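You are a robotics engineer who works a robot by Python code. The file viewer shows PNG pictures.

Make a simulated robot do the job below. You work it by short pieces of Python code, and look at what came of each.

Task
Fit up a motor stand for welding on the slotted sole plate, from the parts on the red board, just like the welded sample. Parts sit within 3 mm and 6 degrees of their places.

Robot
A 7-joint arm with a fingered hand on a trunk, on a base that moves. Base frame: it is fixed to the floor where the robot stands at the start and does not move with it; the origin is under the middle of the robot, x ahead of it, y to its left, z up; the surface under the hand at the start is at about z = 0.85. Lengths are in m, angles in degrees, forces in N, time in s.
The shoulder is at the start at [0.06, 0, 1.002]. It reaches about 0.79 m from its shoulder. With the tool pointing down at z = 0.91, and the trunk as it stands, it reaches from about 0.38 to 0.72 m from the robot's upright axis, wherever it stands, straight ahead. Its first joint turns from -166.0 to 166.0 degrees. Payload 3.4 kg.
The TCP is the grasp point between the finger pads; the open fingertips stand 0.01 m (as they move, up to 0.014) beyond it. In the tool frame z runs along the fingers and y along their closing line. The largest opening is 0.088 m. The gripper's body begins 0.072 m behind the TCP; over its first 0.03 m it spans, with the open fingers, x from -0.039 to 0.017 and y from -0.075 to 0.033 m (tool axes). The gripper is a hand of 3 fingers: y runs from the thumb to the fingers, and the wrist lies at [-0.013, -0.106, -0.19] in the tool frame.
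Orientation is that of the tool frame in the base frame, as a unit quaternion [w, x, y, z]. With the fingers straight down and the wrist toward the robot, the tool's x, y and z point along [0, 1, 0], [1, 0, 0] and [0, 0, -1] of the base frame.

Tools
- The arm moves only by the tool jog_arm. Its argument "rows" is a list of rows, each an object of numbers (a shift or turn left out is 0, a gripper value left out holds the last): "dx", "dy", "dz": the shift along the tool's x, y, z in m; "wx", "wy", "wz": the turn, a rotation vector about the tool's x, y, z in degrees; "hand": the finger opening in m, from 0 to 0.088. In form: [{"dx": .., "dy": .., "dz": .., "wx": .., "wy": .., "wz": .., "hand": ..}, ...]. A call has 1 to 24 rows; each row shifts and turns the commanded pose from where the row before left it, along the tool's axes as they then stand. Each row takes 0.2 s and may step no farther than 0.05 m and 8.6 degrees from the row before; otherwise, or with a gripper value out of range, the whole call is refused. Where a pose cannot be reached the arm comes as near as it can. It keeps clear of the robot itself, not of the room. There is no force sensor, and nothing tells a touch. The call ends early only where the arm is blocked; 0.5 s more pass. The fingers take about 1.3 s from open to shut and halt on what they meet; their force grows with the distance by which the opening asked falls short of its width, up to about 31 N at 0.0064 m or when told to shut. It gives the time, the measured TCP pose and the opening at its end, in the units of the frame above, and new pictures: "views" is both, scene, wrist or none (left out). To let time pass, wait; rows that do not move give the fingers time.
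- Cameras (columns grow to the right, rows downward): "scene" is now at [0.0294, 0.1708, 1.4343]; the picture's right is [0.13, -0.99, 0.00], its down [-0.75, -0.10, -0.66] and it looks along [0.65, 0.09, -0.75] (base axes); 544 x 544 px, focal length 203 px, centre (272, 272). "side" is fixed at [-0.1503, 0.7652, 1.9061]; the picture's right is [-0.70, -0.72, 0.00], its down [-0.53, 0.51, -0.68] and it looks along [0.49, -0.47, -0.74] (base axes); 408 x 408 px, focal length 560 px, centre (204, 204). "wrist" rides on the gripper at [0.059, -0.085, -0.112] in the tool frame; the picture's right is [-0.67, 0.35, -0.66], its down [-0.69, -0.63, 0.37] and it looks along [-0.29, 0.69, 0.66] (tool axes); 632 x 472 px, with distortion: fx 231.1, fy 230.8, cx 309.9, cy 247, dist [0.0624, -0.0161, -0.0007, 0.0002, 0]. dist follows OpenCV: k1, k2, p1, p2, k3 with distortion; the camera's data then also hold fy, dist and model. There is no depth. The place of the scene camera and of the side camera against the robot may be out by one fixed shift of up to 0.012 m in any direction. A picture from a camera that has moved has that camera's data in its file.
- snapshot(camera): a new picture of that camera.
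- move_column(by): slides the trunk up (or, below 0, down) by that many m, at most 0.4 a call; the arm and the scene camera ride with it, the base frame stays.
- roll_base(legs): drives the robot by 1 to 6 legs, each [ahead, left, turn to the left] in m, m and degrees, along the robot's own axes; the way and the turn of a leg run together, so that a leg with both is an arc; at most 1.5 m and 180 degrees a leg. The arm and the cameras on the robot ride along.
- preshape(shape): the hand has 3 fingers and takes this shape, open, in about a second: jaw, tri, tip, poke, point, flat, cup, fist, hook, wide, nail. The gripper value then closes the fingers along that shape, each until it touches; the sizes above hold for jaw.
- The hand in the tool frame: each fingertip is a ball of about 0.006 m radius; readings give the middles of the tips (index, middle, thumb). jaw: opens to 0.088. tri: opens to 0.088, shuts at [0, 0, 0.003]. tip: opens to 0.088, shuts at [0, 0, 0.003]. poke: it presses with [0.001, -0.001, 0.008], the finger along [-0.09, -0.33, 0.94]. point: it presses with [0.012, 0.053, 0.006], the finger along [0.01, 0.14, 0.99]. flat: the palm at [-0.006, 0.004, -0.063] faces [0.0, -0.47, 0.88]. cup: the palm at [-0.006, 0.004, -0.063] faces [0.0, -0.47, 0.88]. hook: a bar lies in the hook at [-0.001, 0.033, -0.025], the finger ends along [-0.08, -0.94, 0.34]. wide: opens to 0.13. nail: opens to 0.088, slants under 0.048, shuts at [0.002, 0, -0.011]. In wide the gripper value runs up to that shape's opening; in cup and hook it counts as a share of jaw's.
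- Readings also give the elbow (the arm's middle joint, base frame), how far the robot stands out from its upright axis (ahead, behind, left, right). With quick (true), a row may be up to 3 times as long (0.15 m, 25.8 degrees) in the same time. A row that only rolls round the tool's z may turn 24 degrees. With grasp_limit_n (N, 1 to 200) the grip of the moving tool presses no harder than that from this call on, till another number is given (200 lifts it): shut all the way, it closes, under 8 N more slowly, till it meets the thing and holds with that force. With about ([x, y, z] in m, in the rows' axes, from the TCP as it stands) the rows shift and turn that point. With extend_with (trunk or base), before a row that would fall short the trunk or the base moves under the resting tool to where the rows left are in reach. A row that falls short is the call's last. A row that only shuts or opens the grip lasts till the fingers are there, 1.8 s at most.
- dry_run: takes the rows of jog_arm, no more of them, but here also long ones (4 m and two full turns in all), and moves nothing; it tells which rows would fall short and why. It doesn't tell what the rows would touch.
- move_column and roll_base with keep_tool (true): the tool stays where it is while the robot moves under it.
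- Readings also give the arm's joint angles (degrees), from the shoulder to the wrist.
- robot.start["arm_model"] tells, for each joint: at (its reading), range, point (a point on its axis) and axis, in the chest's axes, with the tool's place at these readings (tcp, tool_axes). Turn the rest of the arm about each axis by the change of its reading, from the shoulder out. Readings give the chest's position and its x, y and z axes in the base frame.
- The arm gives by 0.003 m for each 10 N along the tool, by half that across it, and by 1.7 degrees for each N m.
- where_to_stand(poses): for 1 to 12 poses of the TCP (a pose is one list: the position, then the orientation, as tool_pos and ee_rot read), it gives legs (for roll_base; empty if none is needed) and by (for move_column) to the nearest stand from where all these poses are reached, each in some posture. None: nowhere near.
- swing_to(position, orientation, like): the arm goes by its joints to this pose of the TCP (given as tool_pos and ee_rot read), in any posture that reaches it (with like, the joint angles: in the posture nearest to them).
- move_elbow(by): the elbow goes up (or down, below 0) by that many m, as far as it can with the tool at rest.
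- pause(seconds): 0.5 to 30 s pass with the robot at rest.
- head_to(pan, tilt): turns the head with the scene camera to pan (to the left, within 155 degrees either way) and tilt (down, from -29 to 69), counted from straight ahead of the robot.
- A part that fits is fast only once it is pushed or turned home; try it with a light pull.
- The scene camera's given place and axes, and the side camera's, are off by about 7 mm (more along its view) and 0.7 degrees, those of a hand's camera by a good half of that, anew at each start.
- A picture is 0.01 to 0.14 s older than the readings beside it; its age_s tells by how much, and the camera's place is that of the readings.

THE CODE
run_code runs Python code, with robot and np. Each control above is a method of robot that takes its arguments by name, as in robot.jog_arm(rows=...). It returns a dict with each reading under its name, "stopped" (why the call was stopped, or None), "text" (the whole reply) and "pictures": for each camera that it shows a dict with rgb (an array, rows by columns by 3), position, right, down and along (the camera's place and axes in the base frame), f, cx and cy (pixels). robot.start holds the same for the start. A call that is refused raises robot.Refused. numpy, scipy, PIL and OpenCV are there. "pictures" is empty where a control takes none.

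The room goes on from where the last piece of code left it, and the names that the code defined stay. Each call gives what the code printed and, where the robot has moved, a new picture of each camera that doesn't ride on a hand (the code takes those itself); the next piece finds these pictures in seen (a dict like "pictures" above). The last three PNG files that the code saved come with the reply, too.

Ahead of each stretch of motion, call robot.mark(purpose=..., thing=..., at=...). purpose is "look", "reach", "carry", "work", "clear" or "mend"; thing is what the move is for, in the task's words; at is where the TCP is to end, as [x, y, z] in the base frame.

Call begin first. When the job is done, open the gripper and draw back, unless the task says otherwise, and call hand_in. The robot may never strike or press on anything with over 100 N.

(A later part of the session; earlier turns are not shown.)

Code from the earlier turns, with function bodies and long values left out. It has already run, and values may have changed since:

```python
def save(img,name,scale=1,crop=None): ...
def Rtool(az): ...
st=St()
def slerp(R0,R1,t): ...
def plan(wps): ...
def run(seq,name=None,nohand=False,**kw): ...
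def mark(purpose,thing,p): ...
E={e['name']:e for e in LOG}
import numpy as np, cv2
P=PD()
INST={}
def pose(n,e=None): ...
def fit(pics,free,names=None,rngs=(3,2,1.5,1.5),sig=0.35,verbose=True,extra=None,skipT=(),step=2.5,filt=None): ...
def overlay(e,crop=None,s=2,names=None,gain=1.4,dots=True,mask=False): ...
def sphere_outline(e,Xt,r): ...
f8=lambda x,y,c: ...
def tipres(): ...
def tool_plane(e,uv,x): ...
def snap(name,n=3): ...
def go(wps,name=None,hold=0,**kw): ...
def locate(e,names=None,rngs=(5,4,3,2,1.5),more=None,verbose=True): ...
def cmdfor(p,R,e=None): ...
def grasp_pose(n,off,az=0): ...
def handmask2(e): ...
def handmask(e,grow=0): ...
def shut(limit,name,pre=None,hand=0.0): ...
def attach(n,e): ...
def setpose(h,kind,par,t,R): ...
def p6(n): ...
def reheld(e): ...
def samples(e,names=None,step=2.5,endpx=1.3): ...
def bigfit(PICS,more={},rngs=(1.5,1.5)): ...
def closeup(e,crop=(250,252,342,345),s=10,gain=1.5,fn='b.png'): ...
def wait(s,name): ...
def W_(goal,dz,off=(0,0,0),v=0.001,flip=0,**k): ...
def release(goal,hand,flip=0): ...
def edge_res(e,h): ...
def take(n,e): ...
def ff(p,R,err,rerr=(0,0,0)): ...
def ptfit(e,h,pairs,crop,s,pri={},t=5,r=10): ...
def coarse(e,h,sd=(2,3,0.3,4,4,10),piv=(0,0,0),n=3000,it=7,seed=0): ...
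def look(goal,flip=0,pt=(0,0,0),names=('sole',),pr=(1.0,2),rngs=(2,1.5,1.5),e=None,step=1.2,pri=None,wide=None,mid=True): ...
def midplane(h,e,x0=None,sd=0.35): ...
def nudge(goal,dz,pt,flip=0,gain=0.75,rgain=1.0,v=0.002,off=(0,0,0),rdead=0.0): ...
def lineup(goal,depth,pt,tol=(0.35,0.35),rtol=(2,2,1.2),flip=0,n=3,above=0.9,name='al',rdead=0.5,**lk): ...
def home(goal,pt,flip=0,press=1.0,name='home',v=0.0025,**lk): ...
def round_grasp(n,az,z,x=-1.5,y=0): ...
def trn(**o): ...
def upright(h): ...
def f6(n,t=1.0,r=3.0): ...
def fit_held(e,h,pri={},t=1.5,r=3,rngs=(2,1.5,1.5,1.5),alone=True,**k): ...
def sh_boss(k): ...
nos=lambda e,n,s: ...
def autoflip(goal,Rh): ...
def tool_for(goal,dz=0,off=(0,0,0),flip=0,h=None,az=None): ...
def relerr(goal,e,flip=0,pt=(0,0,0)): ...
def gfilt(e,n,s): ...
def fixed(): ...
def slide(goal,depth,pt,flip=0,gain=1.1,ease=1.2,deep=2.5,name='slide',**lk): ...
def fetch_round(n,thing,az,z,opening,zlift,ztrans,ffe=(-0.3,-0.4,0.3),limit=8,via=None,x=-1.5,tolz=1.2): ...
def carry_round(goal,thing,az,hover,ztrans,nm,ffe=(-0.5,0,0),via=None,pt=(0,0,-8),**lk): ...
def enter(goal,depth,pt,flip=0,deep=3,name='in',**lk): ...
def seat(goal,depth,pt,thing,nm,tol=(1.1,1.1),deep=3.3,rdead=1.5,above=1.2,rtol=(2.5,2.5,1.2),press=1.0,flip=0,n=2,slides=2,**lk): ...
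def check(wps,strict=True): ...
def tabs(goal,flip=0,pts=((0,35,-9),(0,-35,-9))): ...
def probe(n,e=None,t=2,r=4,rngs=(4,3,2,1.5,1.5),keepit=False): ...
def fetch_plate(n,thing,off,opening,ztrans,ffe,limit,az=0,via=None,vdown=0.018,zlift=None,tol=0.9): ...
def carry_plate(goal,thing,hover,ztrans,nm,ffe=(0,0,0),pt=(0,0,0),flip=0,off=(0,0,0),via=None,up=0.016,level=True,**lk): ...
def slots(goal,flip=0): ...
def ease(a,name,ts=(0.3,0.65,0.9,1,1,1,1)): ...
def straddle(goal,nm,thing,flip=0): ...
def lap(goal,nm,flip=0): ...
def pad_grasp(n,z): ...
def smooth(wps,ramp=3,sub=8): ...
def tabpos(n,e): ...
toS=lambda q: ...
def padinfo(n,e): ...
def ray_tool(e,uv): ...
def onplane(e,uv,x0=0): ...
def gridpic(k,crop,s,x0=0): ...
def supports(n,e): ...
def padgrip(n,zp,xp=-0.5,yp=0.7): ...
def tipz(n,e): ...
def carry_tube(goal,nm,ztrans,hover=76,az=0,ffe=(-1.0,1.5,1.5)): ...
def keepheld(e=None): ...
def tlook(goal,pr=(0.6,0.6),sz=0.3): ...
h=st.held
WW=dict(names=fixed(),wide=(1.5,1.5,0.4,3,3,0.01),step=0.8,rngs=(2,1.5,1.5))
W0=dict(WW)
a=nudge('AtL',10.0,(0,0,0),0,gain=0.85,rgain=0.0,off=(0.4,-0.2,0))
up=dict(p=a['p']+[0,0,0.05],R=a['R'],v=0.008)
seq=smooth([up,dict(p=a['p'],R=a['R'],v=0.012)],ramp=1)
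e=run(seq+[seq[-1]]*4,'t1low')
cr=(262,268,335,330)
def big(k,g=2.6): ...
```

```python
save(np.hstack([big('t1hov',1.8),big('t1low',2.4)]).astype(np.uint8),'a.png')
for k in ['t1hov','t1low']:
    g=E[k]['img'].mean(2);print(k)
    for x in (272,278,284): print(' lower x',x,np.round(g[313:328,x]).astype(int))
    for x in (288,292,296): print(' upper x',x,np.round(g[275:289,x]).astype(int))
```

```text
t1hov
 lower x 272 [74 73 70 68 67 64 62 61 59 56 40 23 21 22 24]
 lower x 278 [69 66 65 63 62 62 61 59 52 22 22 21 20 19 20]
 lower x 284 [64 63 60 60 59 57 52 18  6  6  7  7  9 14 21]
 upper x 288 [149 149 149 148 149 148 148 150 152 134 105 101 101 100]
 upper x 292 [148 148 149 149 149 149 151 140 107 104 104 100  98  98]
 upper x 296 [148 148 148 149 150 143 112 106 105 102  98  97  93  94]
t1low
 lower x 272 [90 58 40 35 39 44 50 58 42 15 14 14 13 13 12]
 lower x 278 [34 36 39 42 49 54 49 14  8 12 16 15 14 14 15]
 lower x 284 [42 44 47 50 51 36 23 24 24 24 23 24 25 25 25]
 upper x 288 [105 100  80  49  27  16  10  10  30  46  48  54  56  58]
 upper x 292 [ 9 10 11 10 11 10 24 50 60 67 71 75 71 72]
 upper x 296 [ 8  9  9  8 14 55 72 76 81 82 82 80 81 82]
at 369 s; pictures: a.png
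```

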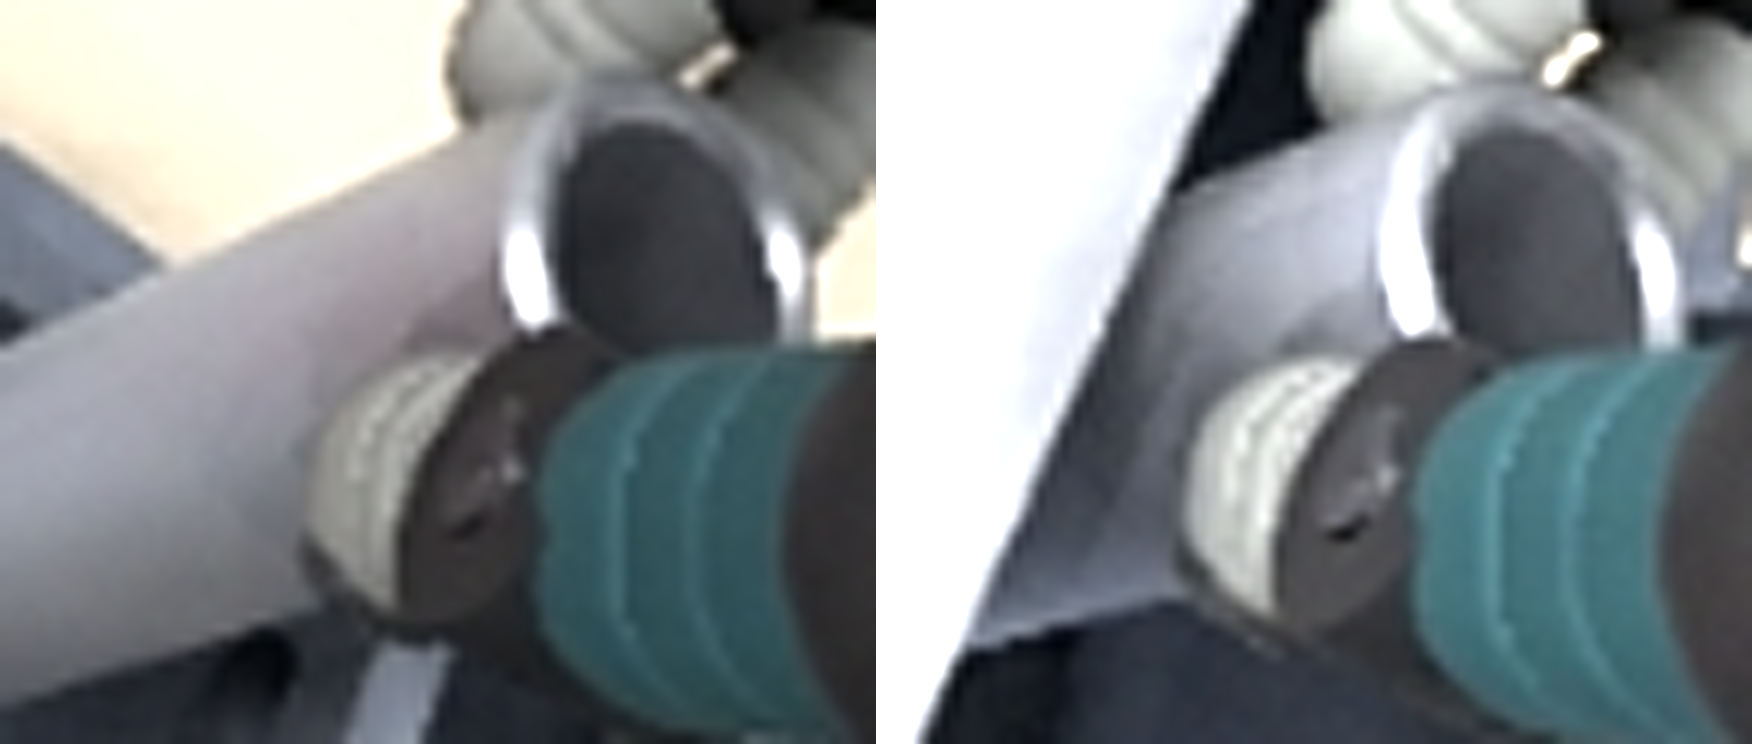

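```python
go([nudge('AtL',9.3,(0,0,0),0,gain=0.75,rgain=0.0,off=(0.2,-0.15,0),v=0.0015)],'t1al',hold=4);d,w=tlook('AtL',pr=(0.4,0.4),sz=0.15)
mark('work','tube',tool_for('AtL',az=-6)[0]/1000)
if np.abs(d[:2]).max()<1.1:
    a=nudge('AtL',8.2,(0,0,0),0,gain=0.7,rgain=0,v=0.0013,off=(0.2,-0.15,0))
    go([a,dict(p=a['p']-[0,0,0.0035],v=0.001)],'t1in',hold=2);d,w=tlook('AtL',sz=1.0)
closeup(st.e,(210,240,360,360),6)
```

```text
t 370.6 meas [0.3416 0.4944 0.9388] meas-cmd mm [-0.7  1.3  1.6] rot [-0.24 -0.1  -0.35] gap 0.0126 q [-44.3, 8.6, 13.9, 111.7, -46.5, 52.0, 90.8] chest z 1.0026 stopped None
t1al tool [342.49 495.74 938.86] act-cmd [0.21 2.7  1.66] [-0.26 -0.09 -0.44] med 0.20
fit n 183 median |r| 0.193 inl 0.73 last step 0.022
in hand [  0.18  -1.84 -77.81   1.28  -0.16   8.12] sd [0.21 0.2  0.13 0.13 0.15 0.  ]  | off [0.53 0.97 8.71] rot [ 1.01 -0.37  0.  ]
t 372.1 meas [0.3423 0.4941 0.9367] meas-cmd mm [0.2 1.9 3.5] rot [-0.15 -0.17 -0.35] gap 0.0127 q [-44.2, 8.6, 13.8, 112.2, -46.8, 51.5, 91.2] chest z 1.0026 stopped None
t1in tool [342.81 493.97 936.52] act-cmd [0.78 1.72 3.32] [-0.2  -0.16 -0.44] med 0.19
fit n 176 median |r| 0.215 inl 0.80 last step 0.059
in hand [ -1.03  -2.49 -77.56   0.85   1.32   8.12] sd [0.33 0.32 0.31 0.16 0.18 0.  ]  | off [-0.3  -1.23  6.61] rot [ 0.78  1.07 -0.  ]
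at 372 s; pictures: scene, side, b.png
```

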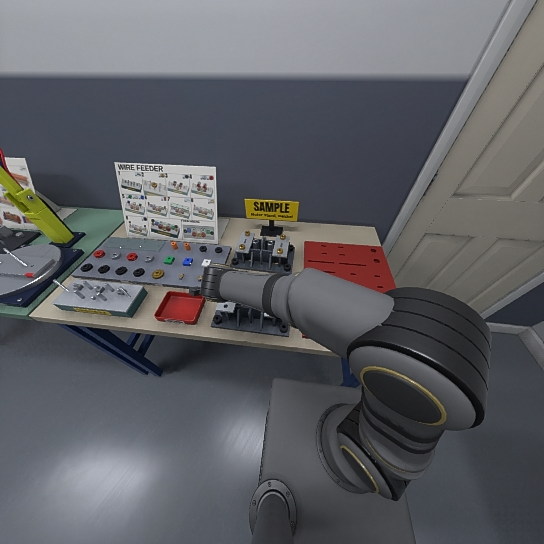

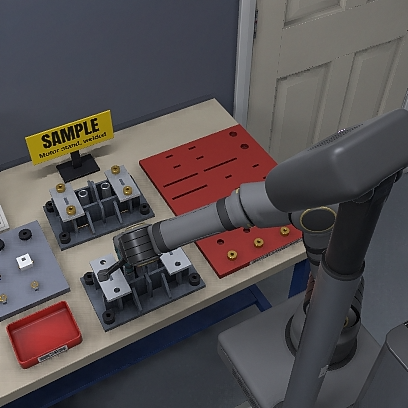

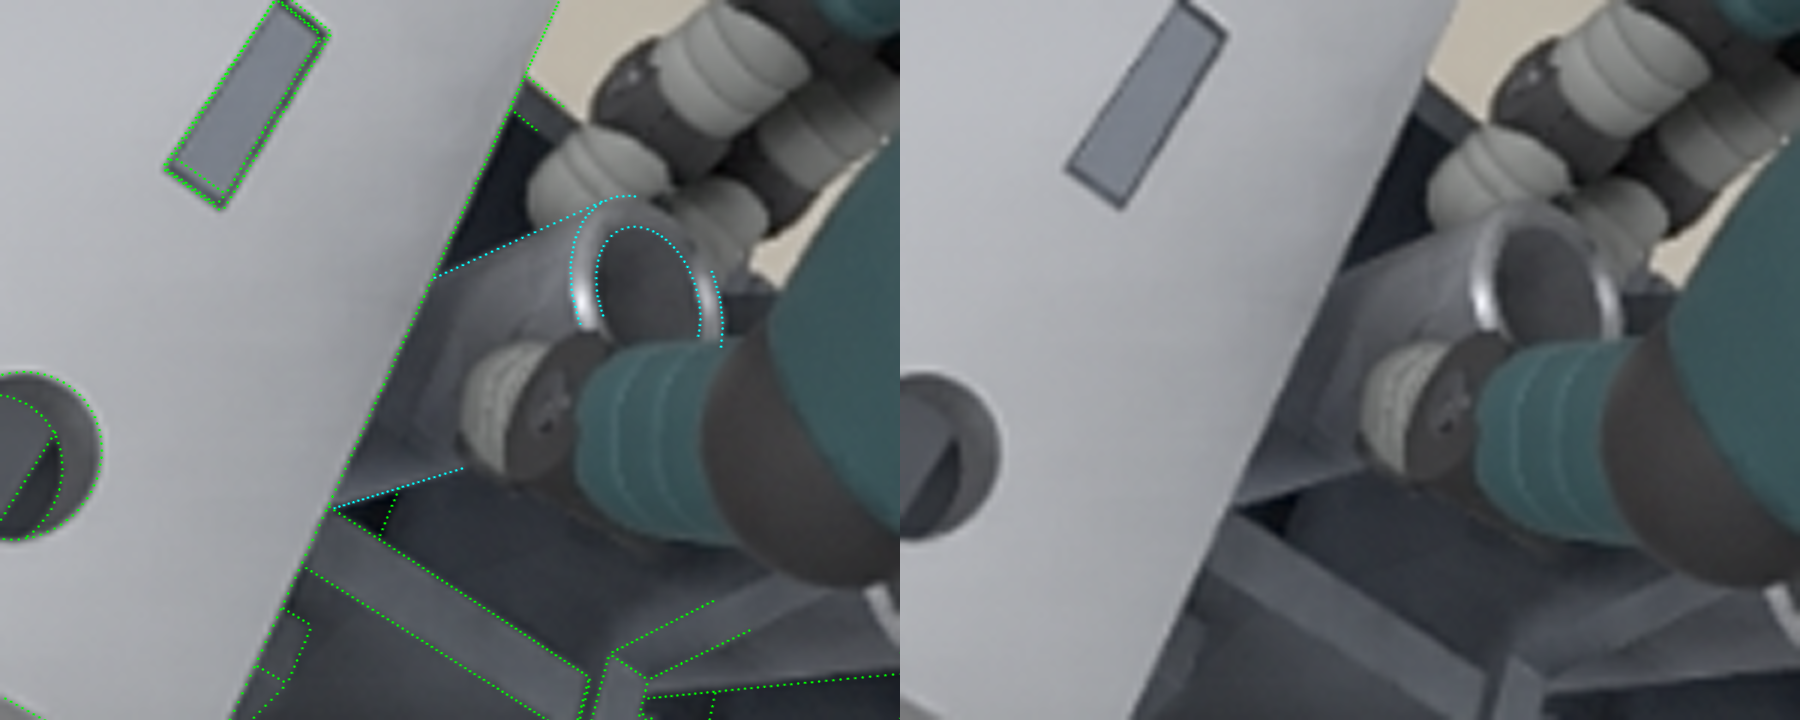

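```python
AL=np.array([0.76,-0.65,0]);PE=np.array([0.65,0.76,0])
p0=st.p.copy();sh=(AL*1.1+PE*0.5)/1000
e=run([(p0+[0,0,0.002],st.R,0.0),(p0+[0,0,0.0035]+sh*0.5,st.R,0.0)]+[(p0+[0,0,0.0035]+sh,st.R,0.0)]*4,'t1hop')
d,w=tlook('AtL',sz=0.5);print('along',d@AL,'perp',d@PE)
closeup(st.e,(210,240,360,360),6)
```

```text
t 373.6 meas [0.3436 0.493  0.9385] meas-cmd mm [0.4 1.1 1.8] rot [-0.24 -0.1  -0.35] gap 0.0127 q [-44.1, 8.5, 13.8, 112.0, -46.6, 51.7, 90.7] chest z 1.0026 stopped None
t1hop tool [343.43 493.99 938.03] act-cmd [0.24 2.07 1.33] [-0.24 -0.1  -0.44] med 0.20
fit n 178 median |r| 0.181 inl 0.77 last step 0.049
in hand [ -0.55  -1.49 -78.32   1.44   0.52   8.12] sd [0.3  0.3  0.28 0.16 0.18 0.  ]  | off [ 0.81 -0.32  7.36] rot [1.24 0.27 0.  ]
along 0.8255388414246554 perp 0.28273338173570733
at 374 s; pictures: scene, side, b.png
```

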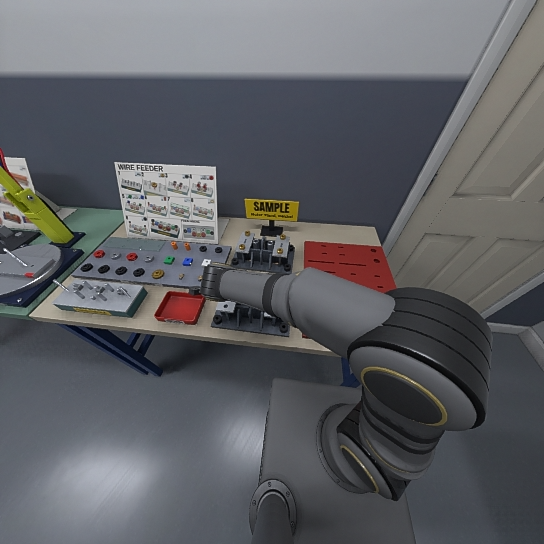

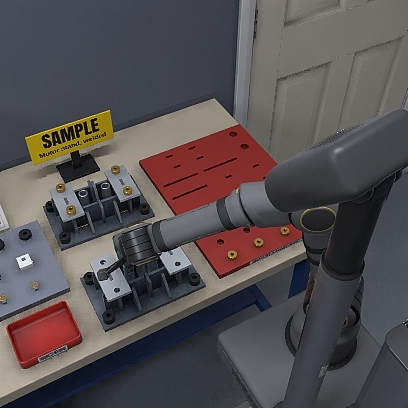

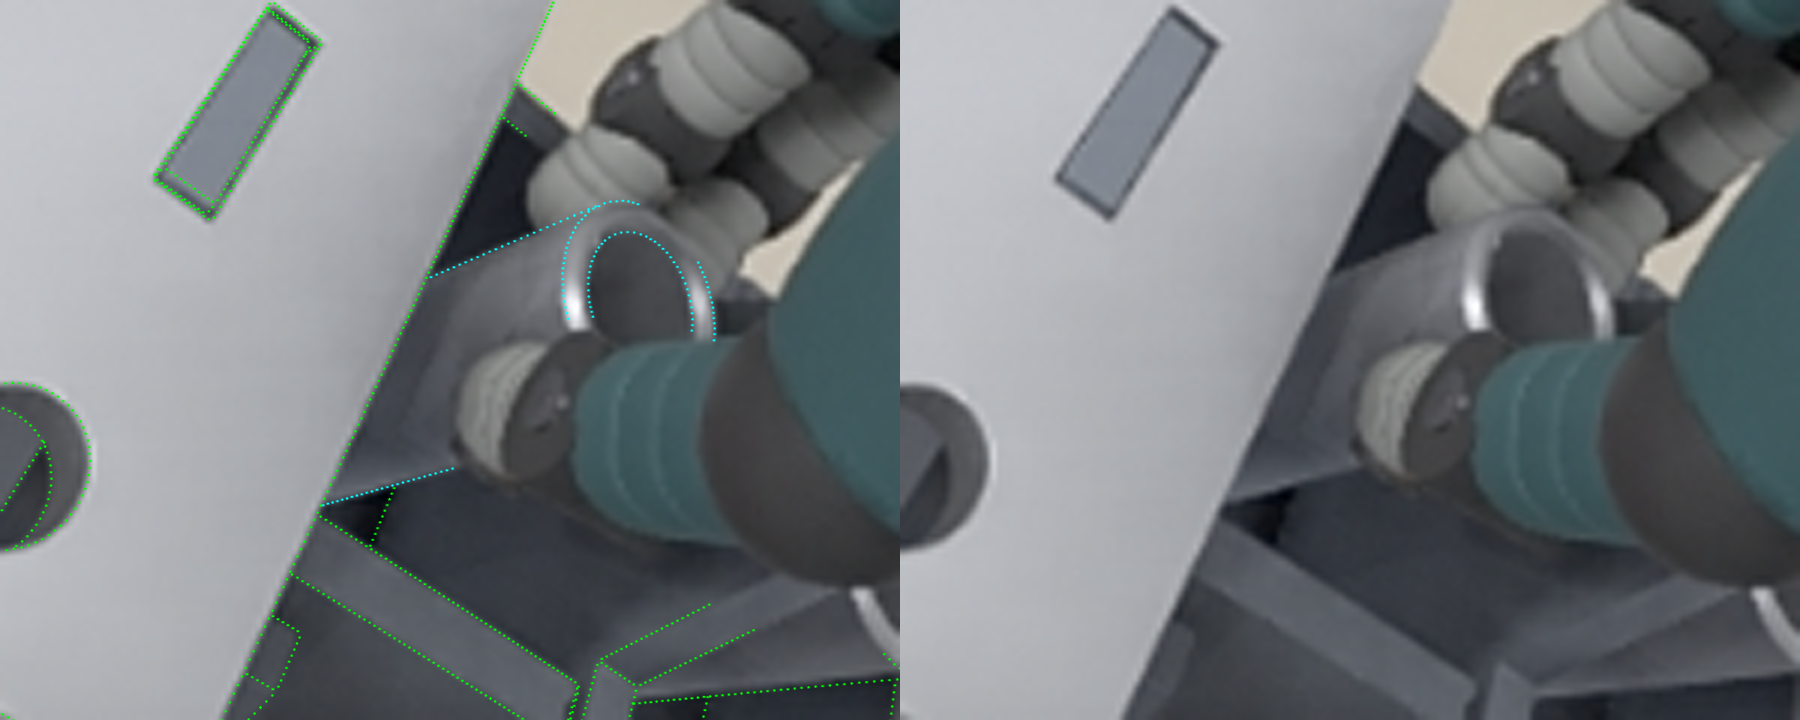

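```python
p0=st.p.copy();sh=(AL*0.6-PE*0.15)/1000
e=run([(p0+sh+[0,0,-z/1000],st.R,0.0) for z in (0,0.4,1.2,2.2,3.2,3.8,3.8,3.8)],'t1in')
d,w=tlook('AtL',sz=0.7);print('along',d@AL,'perp',d@PE)
closeup(st.e,(210,240,360,360),6)
```

```text
t 375.3 meas [0.3428 0.4931 0.9343] meas-cmd mm [-0.8  1.7  1.4] rot [-0.24 -0.1  -0.35] gap 0.0126 q [-44.1, 8.7, 13.7, 112.5, -47.0, 51.2, 91.3] chest z 1.0026 stopped None
t1in_2 tool [343.47 493.02 934.35] act-cmd [-0.08  1.61  1.45] [-0.26 -0.09 -0.44] med 0.20
fit n 181 median |r| 0.192 inl 0.81 last step 0.016
in hand [ -0.38  -1.49 -78.44   1.66   0.38   8.12] sd [0.31 0.31 0.3  0.16 0.17 0.  ]  | off [ 1.02 -1.33  3.56] rot [1.43 0.13 0.  ]
along 1.6408925921486117 perp -0.3477781404984676
at 375 s; pictures: scene, side, b.png
```

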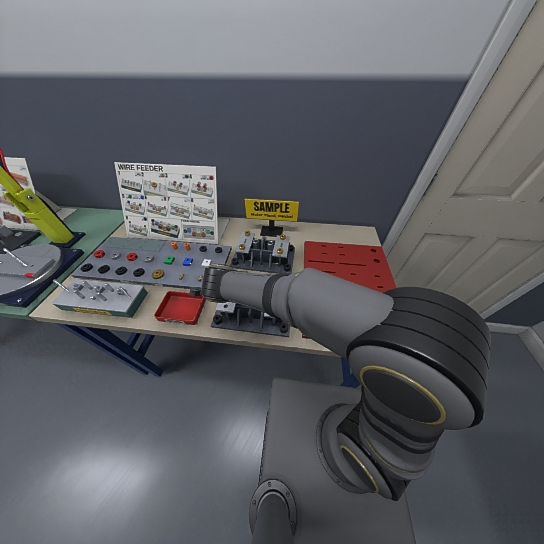

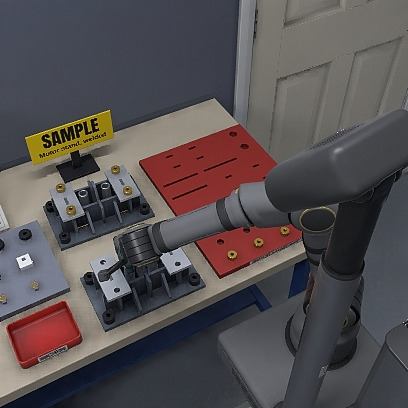

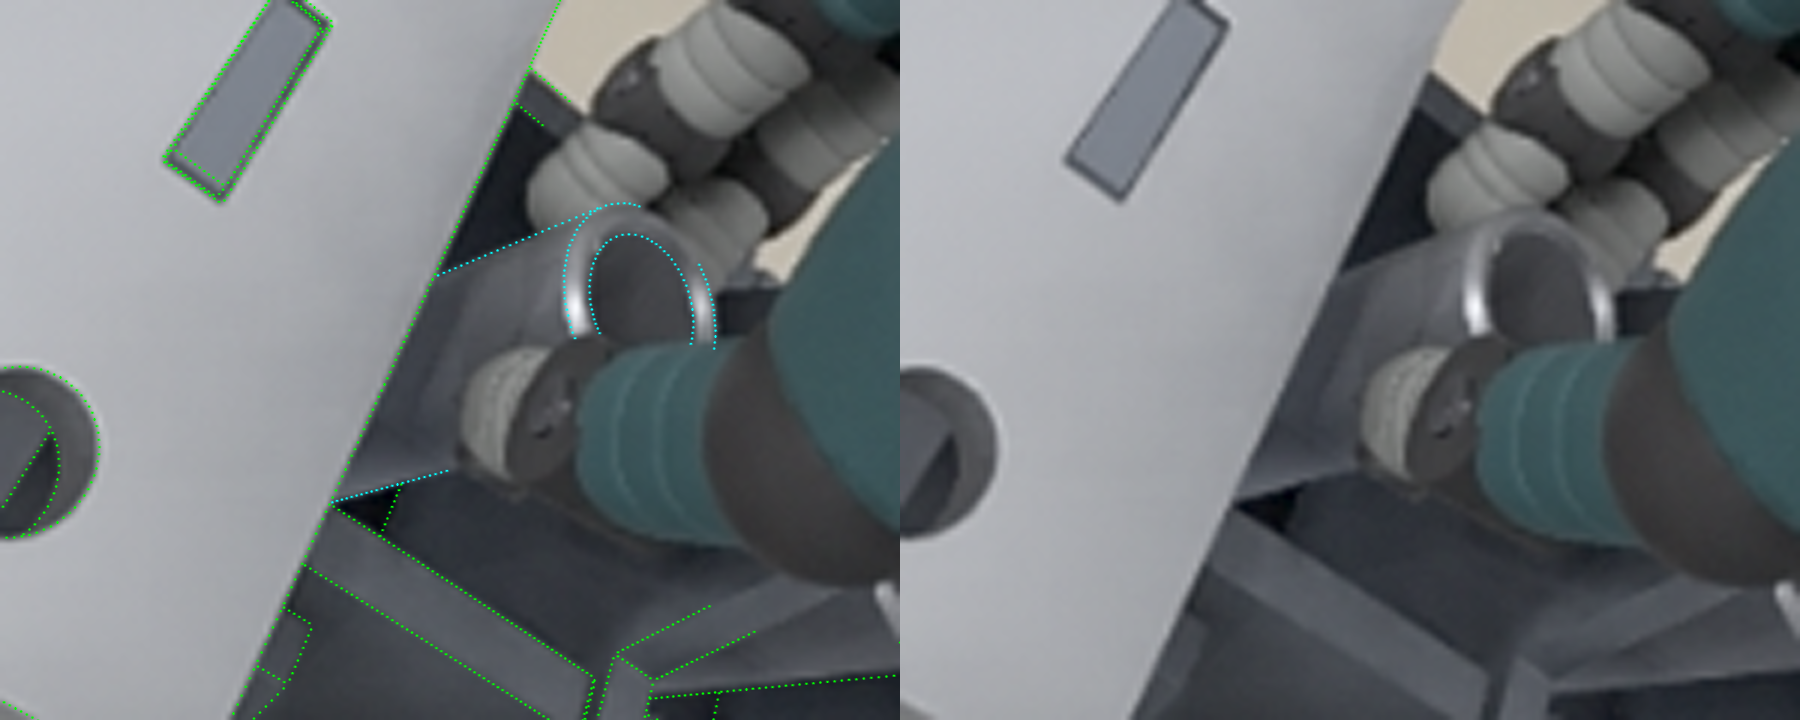

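```python
go([dict(p=st.p+[0,0,-0.0058],v=0.002)],'t1home',hold=2);d,w=tlook('AtL',sz=1.0)
closeup(st.e,(210,240,360,360),6)
for n,g in [('br1','AbrFL'),('br2','AbrNL'),('br3','AbrFR'),('br4','AbrNR')]:
    for az in (80,):
        gp,gR=round_grasp(n,az,10);G_=pose(g)[0]/1000
        check([dict(p=[st.p[0],st.p[1],0.98]),dict(p=[gp[0]/1000,gp[1]/1000,0.95],R=gR),dict(p=gp/1000),dict(p=gp/1000+[0,0,0.08]),dict(p=[G_[0],G_[1],0.98]),dict(p=G_+[0,0,0.01])],strict=False)
print({k:(p6(k),np.round(E[k.split('@')[1]]['tips']*1000,1).tolist()) for k in INST if k.startswith('bk4@') or k.startswith('bk3@')})
```

```text
t 376.6 meas [0.3427 0.4914 0.9299] meas-cmd mm [-0.9  0.   2.8] rot [-0.24 -0.1  -0.35] gap 0.0126 q [-44.1, 9.0, 13.6, 113.0, -47.6, 50.5, 92.2] chest z 1.0026 stopped None
t1home tool [343.4  492.74 929.72] act-cmd [-0.14  1.32  2.62] [-0.21 -0.1  -0.44] med 0.21
fit n 170 median |r| 0.161 inl 0.76 last step 0.029
in hand [ -0.23  -1.45 -77.89   1.7    0.22   8.12] sd [0.34 0.35 0.32 0.17 0.17 0.  ]  | off [ 1.13 -1.53 -0.52] rot [ 1.5  -0.05 -0.  ]
23 rows: every row is in reach
24 rows: every row is in reach
23 rows: every row is in reach
24 rows: every row is in reach
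{'bk3@bk3grip': (array([  0.4 ,  -2.29, -13.92,  -0.41,   0.26, -45.01]), [[5.3, 15.2, 4.3], [-8.8, 15.4, 4.2], [0.5, -15.8, 2.6]]), 'bk3@bk3hov': (array([ -0.32,  -1.83, -13.96,   0.85,   1.48, -45.01]), [[6.1, 14.6, 3.9], [-8.8, 15.4, 4.2], [0.5, -15.8, 2.6]]), 'bk3@bk3in': (array([ -0.76,  -2.17, -13.87,  -0.03,   1.88, -45.01]), [[6.8, 14.0, 3.7], [-8.3, 14.9, 3.1], [0.1, -17.3, 3.0]]), 'bk3@bk3home': (array([ -0.21,  -2.03, -13.63,  -0.5 ,   0.09, -45.01]), [[6.8, 14.0, 3.7], [-9.3, 14.0, 2.9], [0.1, -17.3, 3.0]]), 'bk4@bk4grip': (array([ -0.44,  -1.74, -13.67,  -0.61,  -0.19, -54.92]), [[6.6, 13.5, 4.2], [-9.2, 15.0, 3.0], [0.2, -17.1, 2.9]]), 'bk4@bk4hov': (array([ -1.22,  -1.62, -13.44,  -0.28,   0.41, -54.92]), [[4.1, 13.0, 3.8], [-9.3, 14.4, 2.6], [1.2, -17.7, 2.2]]), 'bk4@bk4in': (array([ -1.08,  -1.76, -13.39,   1.32,   0.32, -54.92]), [[4.1, 13.0, 3.8], [-8.6, 15.7, 3.2], [0.0, -18.1, 1.9]]), 'bk4@bk4home': (array([ -0.96,  -1.78, -13.18,   0.22,   0.43, -54.92]), [[4.1, 13.0, 3.8], [-8.6, 15.7, 3.2], [-0.1, -16.8, 2.4]])}
at 377 s; pictures: scene, side, b.png
```

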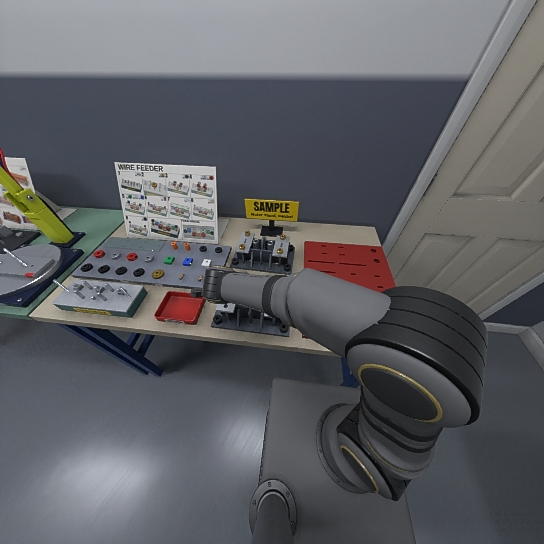

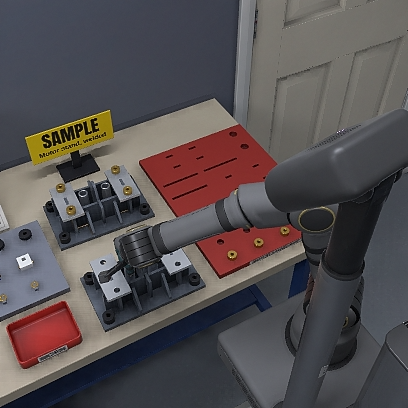

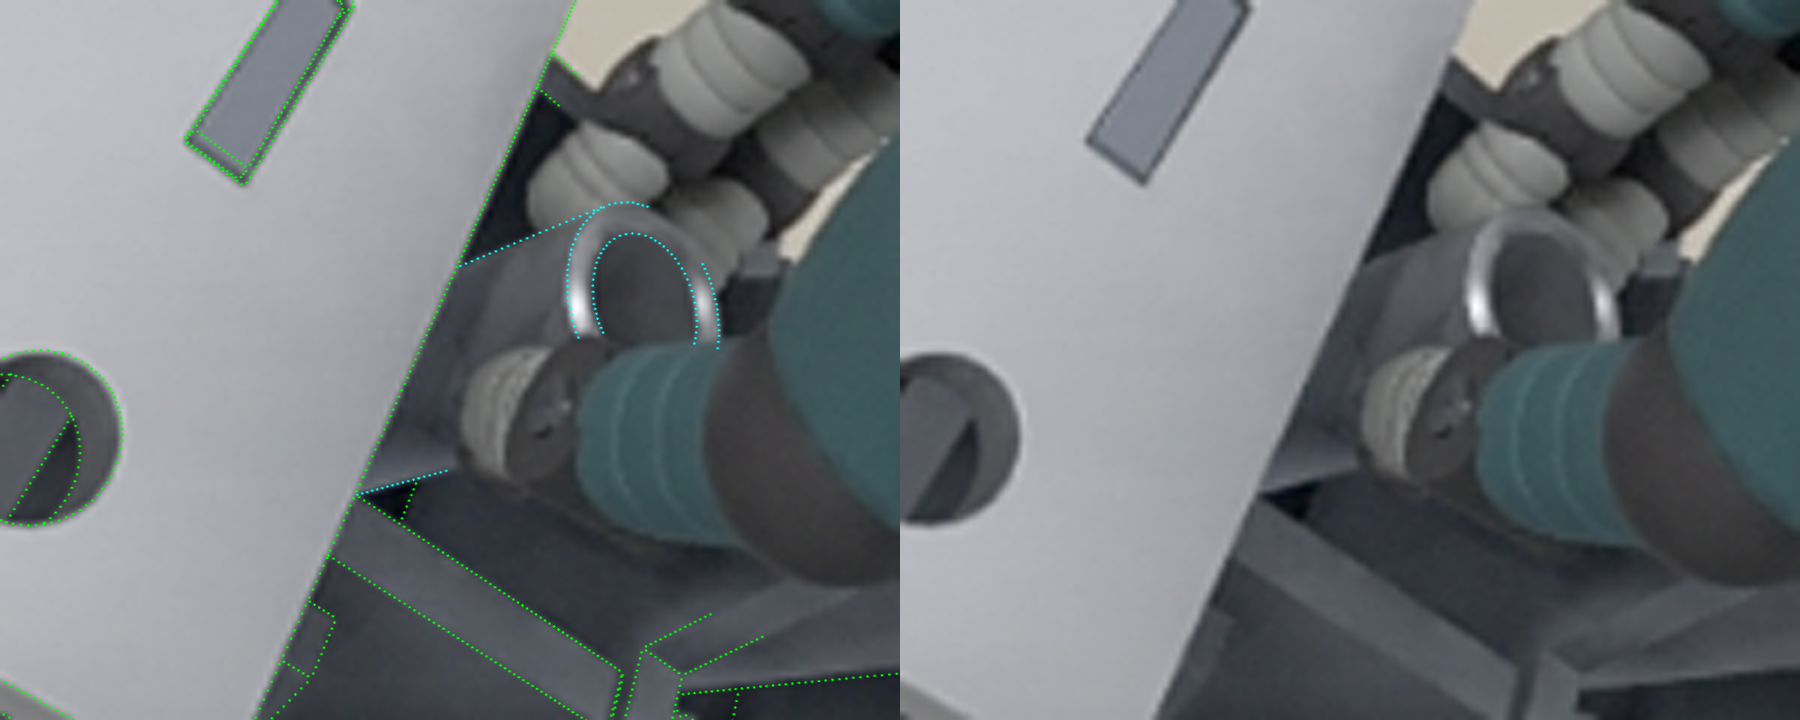

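```python
def tie(goal,pad,sx):
    t,R=pose(pad);q=t+R@[sx*P['p.hu'],0,P['p.t']];ts,Rs=pose('sole');dq=Rs.T@(q-pose(goal)[0])
    P[goal+'.x']+=dq[0];P[goal+'.y']+=dq[1];print('tied',goal,p6(goal),np.round(Rs.T@(q-pose(goal)[0]),2))
for n in('ApL','ApR'):
    for k in('z','rx','ry'): P[n+'.'+k]=0.0
for k,v in zip('xya',(0,0.3,0)): P['ApR.'+k]=v
mark('clear','tube',[st.p[0],st.p[1],0.985])
release('AtL',0.031)
e=fetch_round('br1','brass boss',80,10.6,0.036,0.988,0.955,ffe=(-0.6,1.0,1.6),limit=8,via=[dict(p=[0.315,0.36,0.985],R=slerp(st.R,Rtool(80),0.55),r=0.03)])
closeup(e,(250,252,342,345),8)
```

```text
t 378.2 meas [0.3427 0.4912 0.9295] meas-cmd mm [-0.8 -0.2  2.4] rot [-0.24 -0.1  -0.35] gap 0.0286 q [-44.1, 9.0, 13.6, 113.1, -47.6, 50.5, 92.2] chest z 1.0026 stopped None
18 rows: every row is in reach
t 383.2 meas [0.2938 0.2574 0.8766] meas-cmd mm [-2.   0.6  1.5] rot [-0.    0.11 -0.07] gap 0.0322 q [-80.1, -50.6, -78.3, 140.9, -19.5, 43.7, -63.7] chest z 1.0004 stopped None
fit n 1235 median |r| 0.209 inl 0.81 last step 0.027
br1pre tool [293.22 256.7  877.81] act-cmd [-2.56 -0.13  2.72] [-0.12  0.02 -0.13] act-read [-0.48 -0.49  1.47 -0.05 -0.06  0.  ]
to go [ 2.44  1.42 -1.12]
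t 384.8 meas [0.2953 0.2587 0.8778] meas-cmd mm [-2.3  0.9  3.5] rot [-0.    0.11 -0.18] gap 0.0123 q [-80.9, -50.4, -78.9, 140.5, -19.5, 43.4, -63.6] chest z 1.0005 stopped None
fit n 1183 median |r| 0.190 inl 0.81 last step 0.036
br1grip tool [295.17 257.54 877.52] act-cmd [-2.44 -0.35  3.27] [-0.19  0.02 -0.18] act-read [-0.99 -1.45  0.44 -0.1  -0.05 -0.03]
in hand [  0.7   -1.88 -11.43   0.01  -0.19 -79.86]
fit n 105 median |r| 0.189 inl 0.78 last step 0.364
br1@br1grip [  0.01  -2.3  -11.16  -1.24  -0.26 -79.86] [0.23 0.14 0.22 0.43 0.53 0.  ]
[[ 0.0055  0.0133  0.0038]
 [-0.0091  0.0124  0.004 ]
 [ 0.0006 -0.0162  0.0033]]
at 385 s; pictures: scene, side, b.png
```

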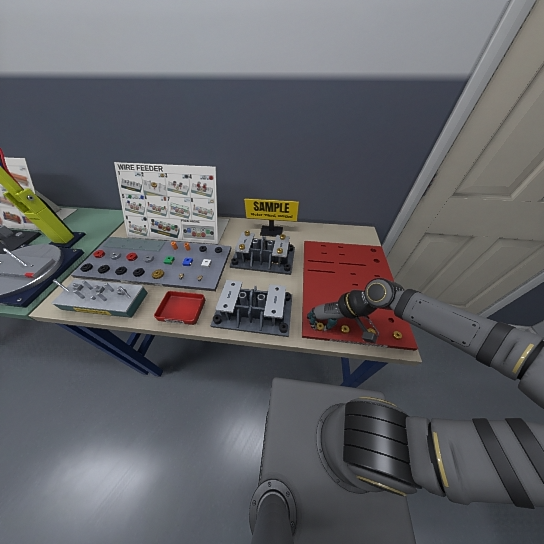

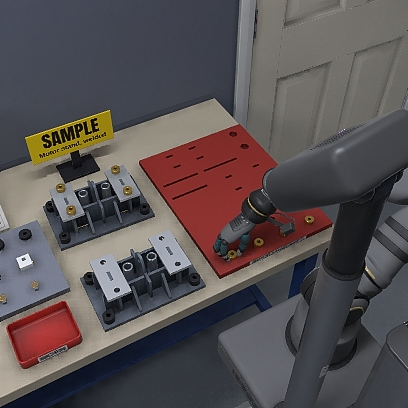

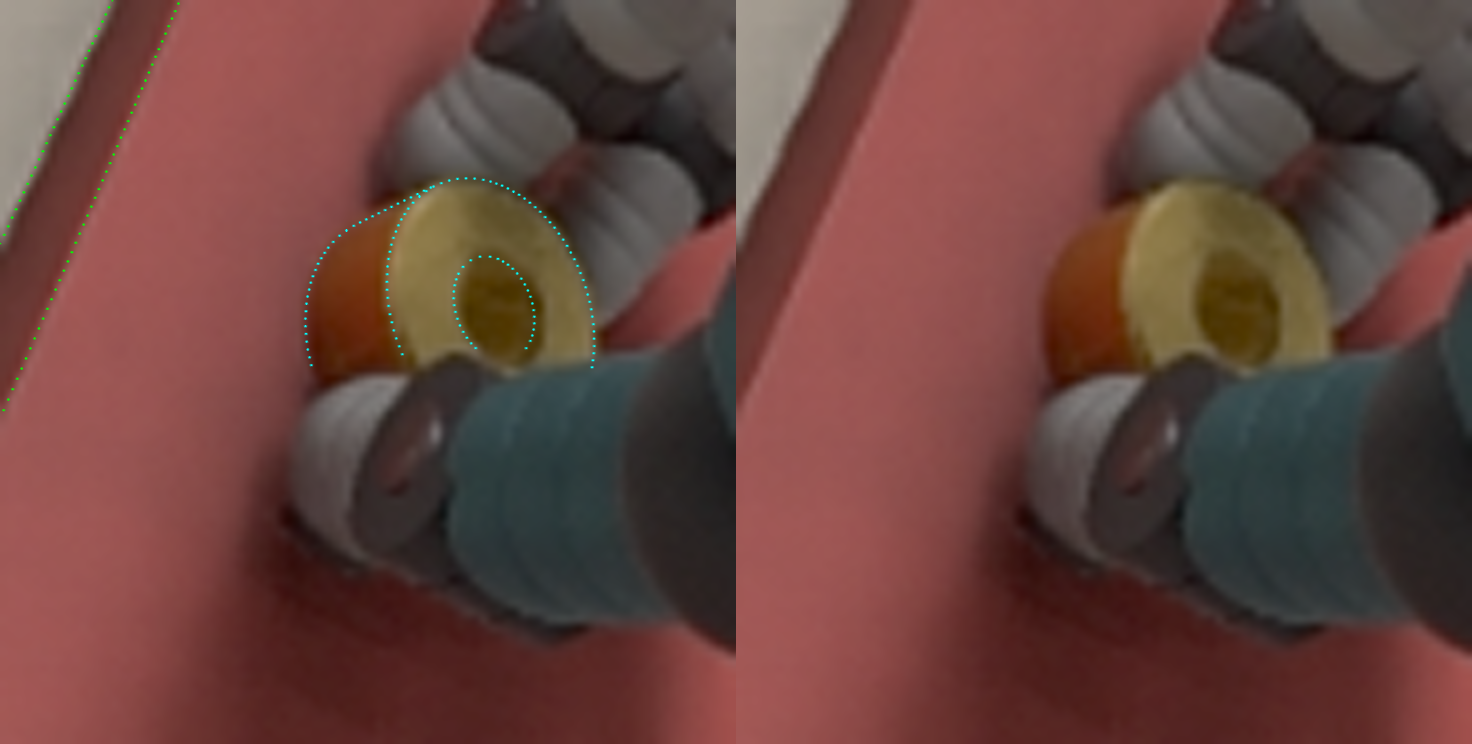

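```python
def carry_brass(goal,pad,sx,nm,ztrans,az=80,hover=12,ffe=(-0.3,1.5,1.5),via=None):
    tie(goal,pad,sx)
    c=ff(*tool_for(goal,hover,az=az),ffe);c['R']=Rtool(az)
    wp=[dict(p=st.p+[0,0,0.012],v=0.006),dict(p=[st.p[0],st.p[1],min(ztrans,0.94)],v=0.025,r=0.03)]+(via or [])+[dict(p=[c['p'][0],c['p'][1],ztrans],R=c['R'],v=0.04,r=0.015),dict(**c,v=0.012)]
    check(wp);mark('carry','brass boss',tool_for(goal,az=az)[0]/1000);seq=plan(wp);print(len(seq))
    e=run(seq+[seq[-1]]*max(1,min(5,24-len(seq))),nm+'hov')
    keepheld();fit([e],{pad+'.'+k:(P[pad+'.'+k],0.7) for k in 'xya'},names=[pad],rngs=(2,1.5,1.5),step=1.0);tie(goal,pad,sx)
    WB['names']=fixed();return look(goal,pt=(0,0,-7),**WB)
WB=dict(names=fixed(),step=0.6,rngs=(2,1.5,1.5,1.5))
d,w=carry_brass('AbrFL','ApL',1,'br1',0.985,via=[dict(p=[0.33,0.39,0.985],v=0.04,r=0.04)]);print(np.round(st.e['tips']*1000,1).tolist())
probe('AtL',st.e,0.5,1.5,(2,1.5,1.5));probe('AtR',st.e,0.5,1.5,(2,1.5,1.5))
save(overlay(st.e,s=2),'a.png');closeup(st.e,(250,252,342,345),8)
```

```text
tied AbrFL [-0.17 -1.08  0.    0.    0.    0.  ] [ 0. -0.  0.]
14 rows: every row is in reach
14
t 388.8 meas [0.3802 0.5334 0.9507] meas-cmd mm [-0.6  1.7  0.7] rot [-0.    0.11 -0.07] gap 0.0112 q [-163.1, -33.7, -112.1, 97.4, -11.8, 38.7, -34.3] chest z 1.0015 stopped None
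br1hov tool [380.17 534.37 951.  ] act-cmd [-0.67  2.71  1.01] [-0.29  0.13 -0.15] med 0.24
fit n 752 median |r| 0.144 inl 0.97 last step 0.001
tied AbrFL [-0.17 -1.01  0.    0.    0.    0.  ] [-0.  0.  0.]
br1hov tool [380.17 534.37 951.02] act-cmd [-0.67  2.71  1.03] [-0.3   0.13 -0.15] med 0.24
fit n 216 median |r| 0.196 inl 0.75 last step 0.030
in hand [  0.57  -2.7  -11.11  -2.6   -0.92 -79.86] sd [0.2  0.11 0.2  0.36 0.43 0.  ]  | off [ 0.63  1.59 11.62] rot [ 0.19 -2.59 -0.  ]
[[5.1, 12.9, 4.0], [-9.2, 12.7, 2.7], [-0.2, -15.3, 2.3]]
fit n 247 median |r| 0.167 inl 0.70 last step 0.019
AtL [-0.11  0.33 -0.13 -0.21  0.05 -0.  ] sd [0.18 0.15 0.16 0.1  0.13 0.  ]
fit n 74 median |r| 0.098 inl 0.85 last step 0.165
AtR [-0.11  0.13 -0.18 -0.2   0.42 -0.  ] sd [0.21 0.09 0.47 0.07 0.16 0.  ]
at 389 s; pictures: scene, side, a.png, b.png
```

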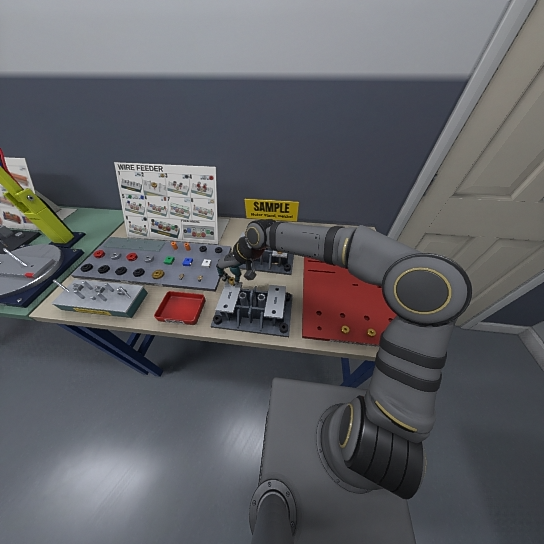

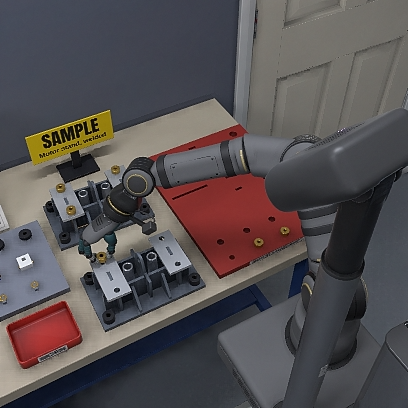

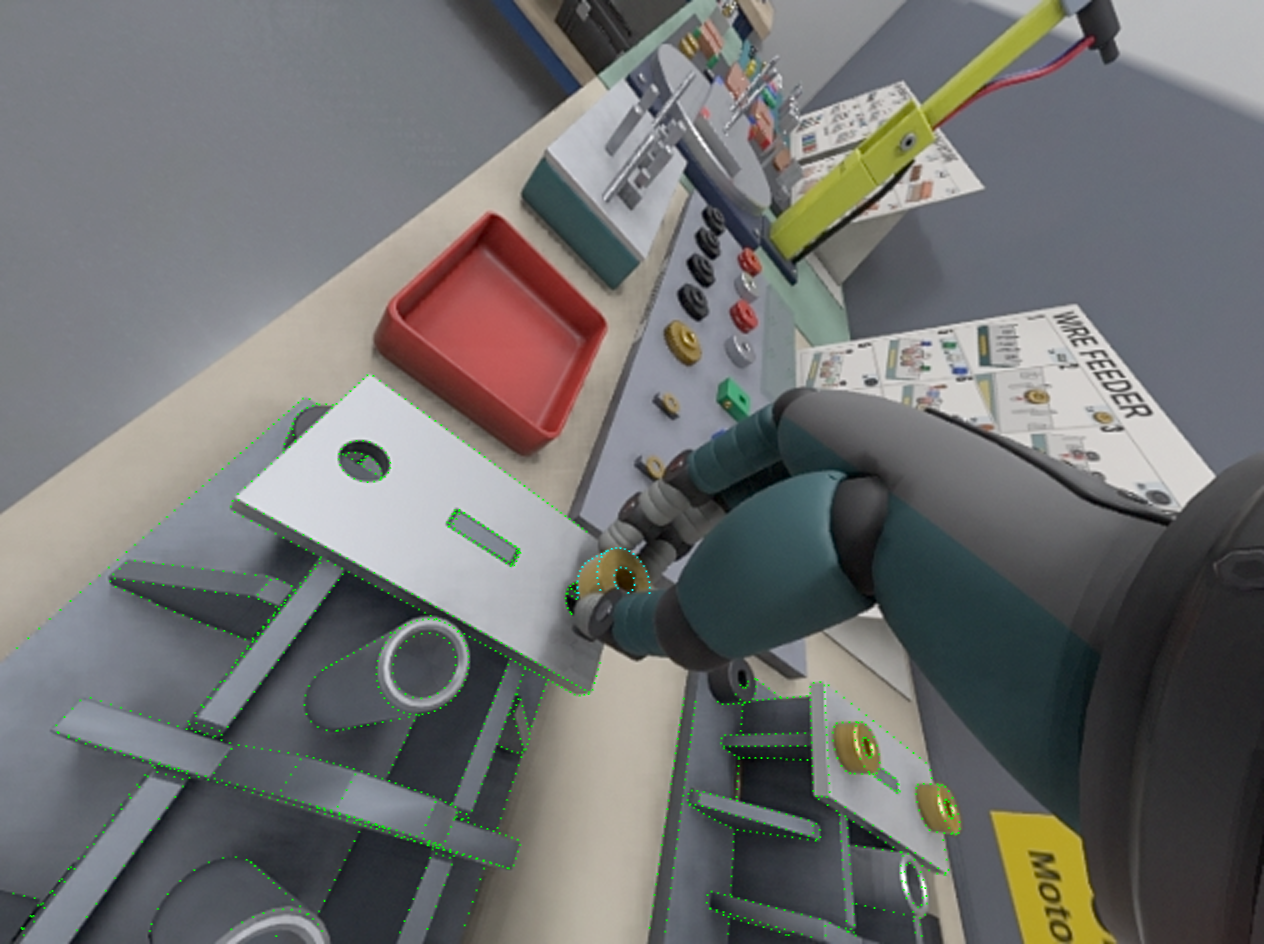

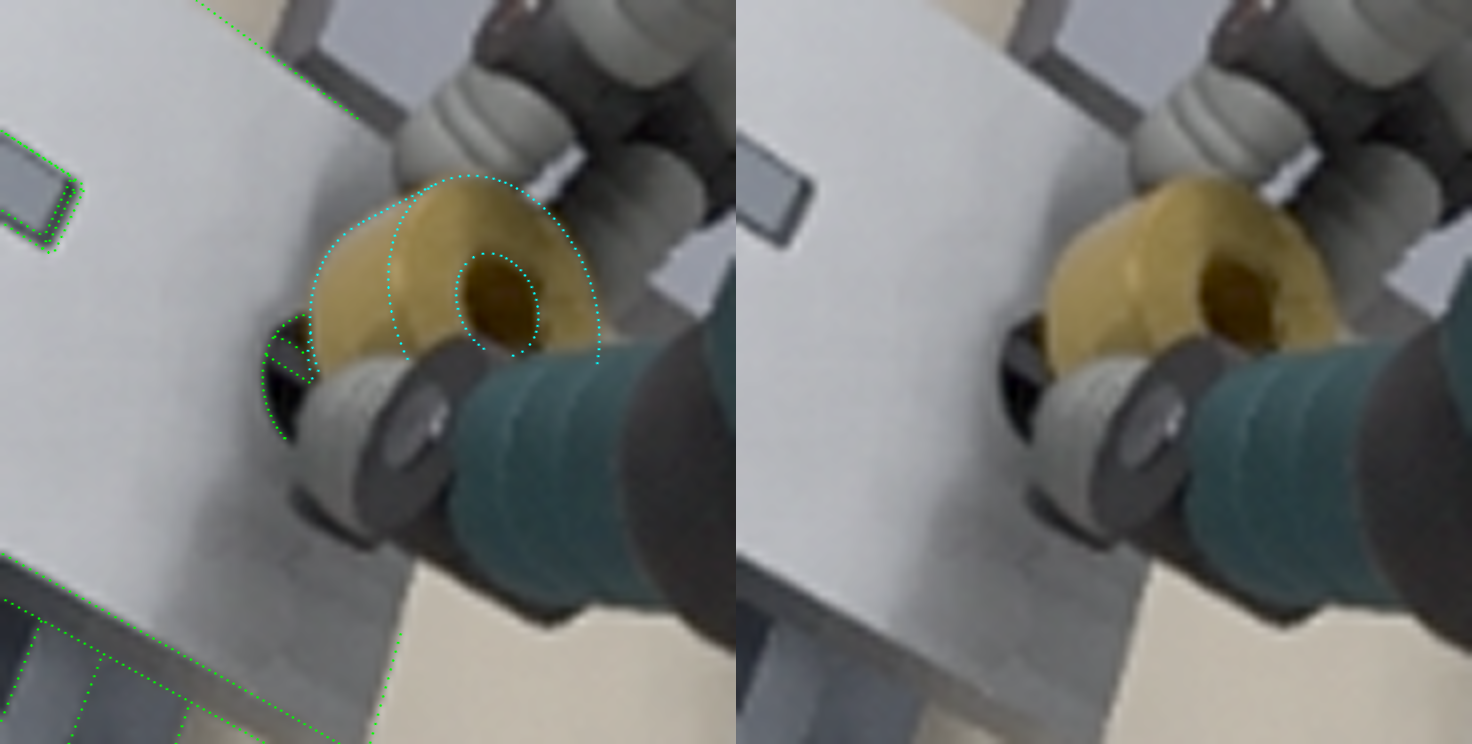

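```python
a=nudge('AbrFL',-1,(0,0,-7),rgain=0);check([a])
st.pri={'z':(-11.2,0.25),'rx':(-1.0,0.8),'ry':(-0.3,0.8)}
ok=seat('AbrFL',7,(0,0,-7),'brass boss','br1',tol=(0.8,0.8),deep=3.0,rdead=3.5,rtol=(4,4,9),press=0.8,**WB)
closeup(st.e,(250,252,342,345),8)
```

```text
7 rows: every row is in reach
t 390.9 meas [0.3804 0.5315 0.9483] meas-cmd mm [0.1 1.  1.7] rot [-0.    0.11 -0.07] gap 0.0107 q [-162.5, -33.8, -111.9, 98.0, -11.8, 38.2, -34.6] chest z 1.0015 stopped None
br1al tool [380.19 532.57 948.05] act-cmd [-0.15  2.1   1.49] [-0.26  0.1  -0.16] med 0.25
fit n 198 median |r| 0.199 inl 0.81 last step 0.089
in hand [  0.61  -3.13 -10.99  -1.93  -0.08 -79.86] sd [0.2  0.12 0.2  0.33 0.42 0.  ]  | off [ 1.03 -0.31  8.78] rot [-0.49 -1.82  0.  ]
t 392.0 meas [0.3799 0.5317 0.9479] meas-cmd mm [0.3 1.  1.9] rot [-0.    0.11 -0.07] gap 0.0113 q [-162.7, -33.9, -112.1, 98.0, -11.9, 38.1, -34.5] chest z 1.0015 stopped None
br1al_2 tool [379.92 532.83 947.48] act-cmd [0.35 2.11 1.49] [-0.28  0.1  -0.16] med 0.25
fit n 201 median |r| 0.172 inl 0.79 last step 0.148
in hand [  0.59  -2.69 -11.07  -1.82  -0.52 -79.86] sd [0.2  0.12 0.2  0.33 0.42 0.  ]  | off [0.32 0.04 8.12] rot [-0.06 -1.78  0.  ]
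t 393.3 meas [0.3779 0.5312 0.9446] meas-cmd mm [-1.5  0.5  2.4] rot [ 0.   -0.11 -0.07] gap 0.0113 q [-162.6, -33.9, -112.1, 98.6, -12.0, 37.5, -34.5] chest z 1.0016 stopped None
br1in tool [378.78 532.69 945.07] act-cmd [-0.57  2.    2.9 ] [-0.23  0.03 -0.17] med 0.25
fit n 216 median |r| 0.150 inl 0.73 last step 0.430
in hand [  1.36  -3.37 -10.96   0.46   1.6  -79.86] sd [0.2  0.12 0.2  0.34 0.36 0.  ]  | off [-0.32  0.34  5.83] rot [-1.74  0.74  0.  ]
t 394.3 meas [0.3788 0.532  0.9412] meas-cmd mm [-0.7  1.5  5.7] rot [ 0.   -0.11 -0.07] gap 0.0112 q [-162.8, -34.3, -112.4, 99.0, -12.4, 36.8, -34.4] chest z 1.0016 stopped None
br1home tool [378.75 532.33 941.56] act-cmd [-0.76  1.81  6.02] [-0.19 -0.02 -0.16] med 0.25
fit n 105 median |r| 0.428 inl 0.54 last step 1.143
in hand [ -0.3   -3.64 -11.29  -1.86   0.01 -79.86] sd [0.23 0.14 0.23 0.49 0.55 0.  ]  | off [-0.02 -1.55  2.  ] rot [-0.5  -1.86  0.  ]
NOT HOME
at 394 s; pictures: scene, side, b.png
```

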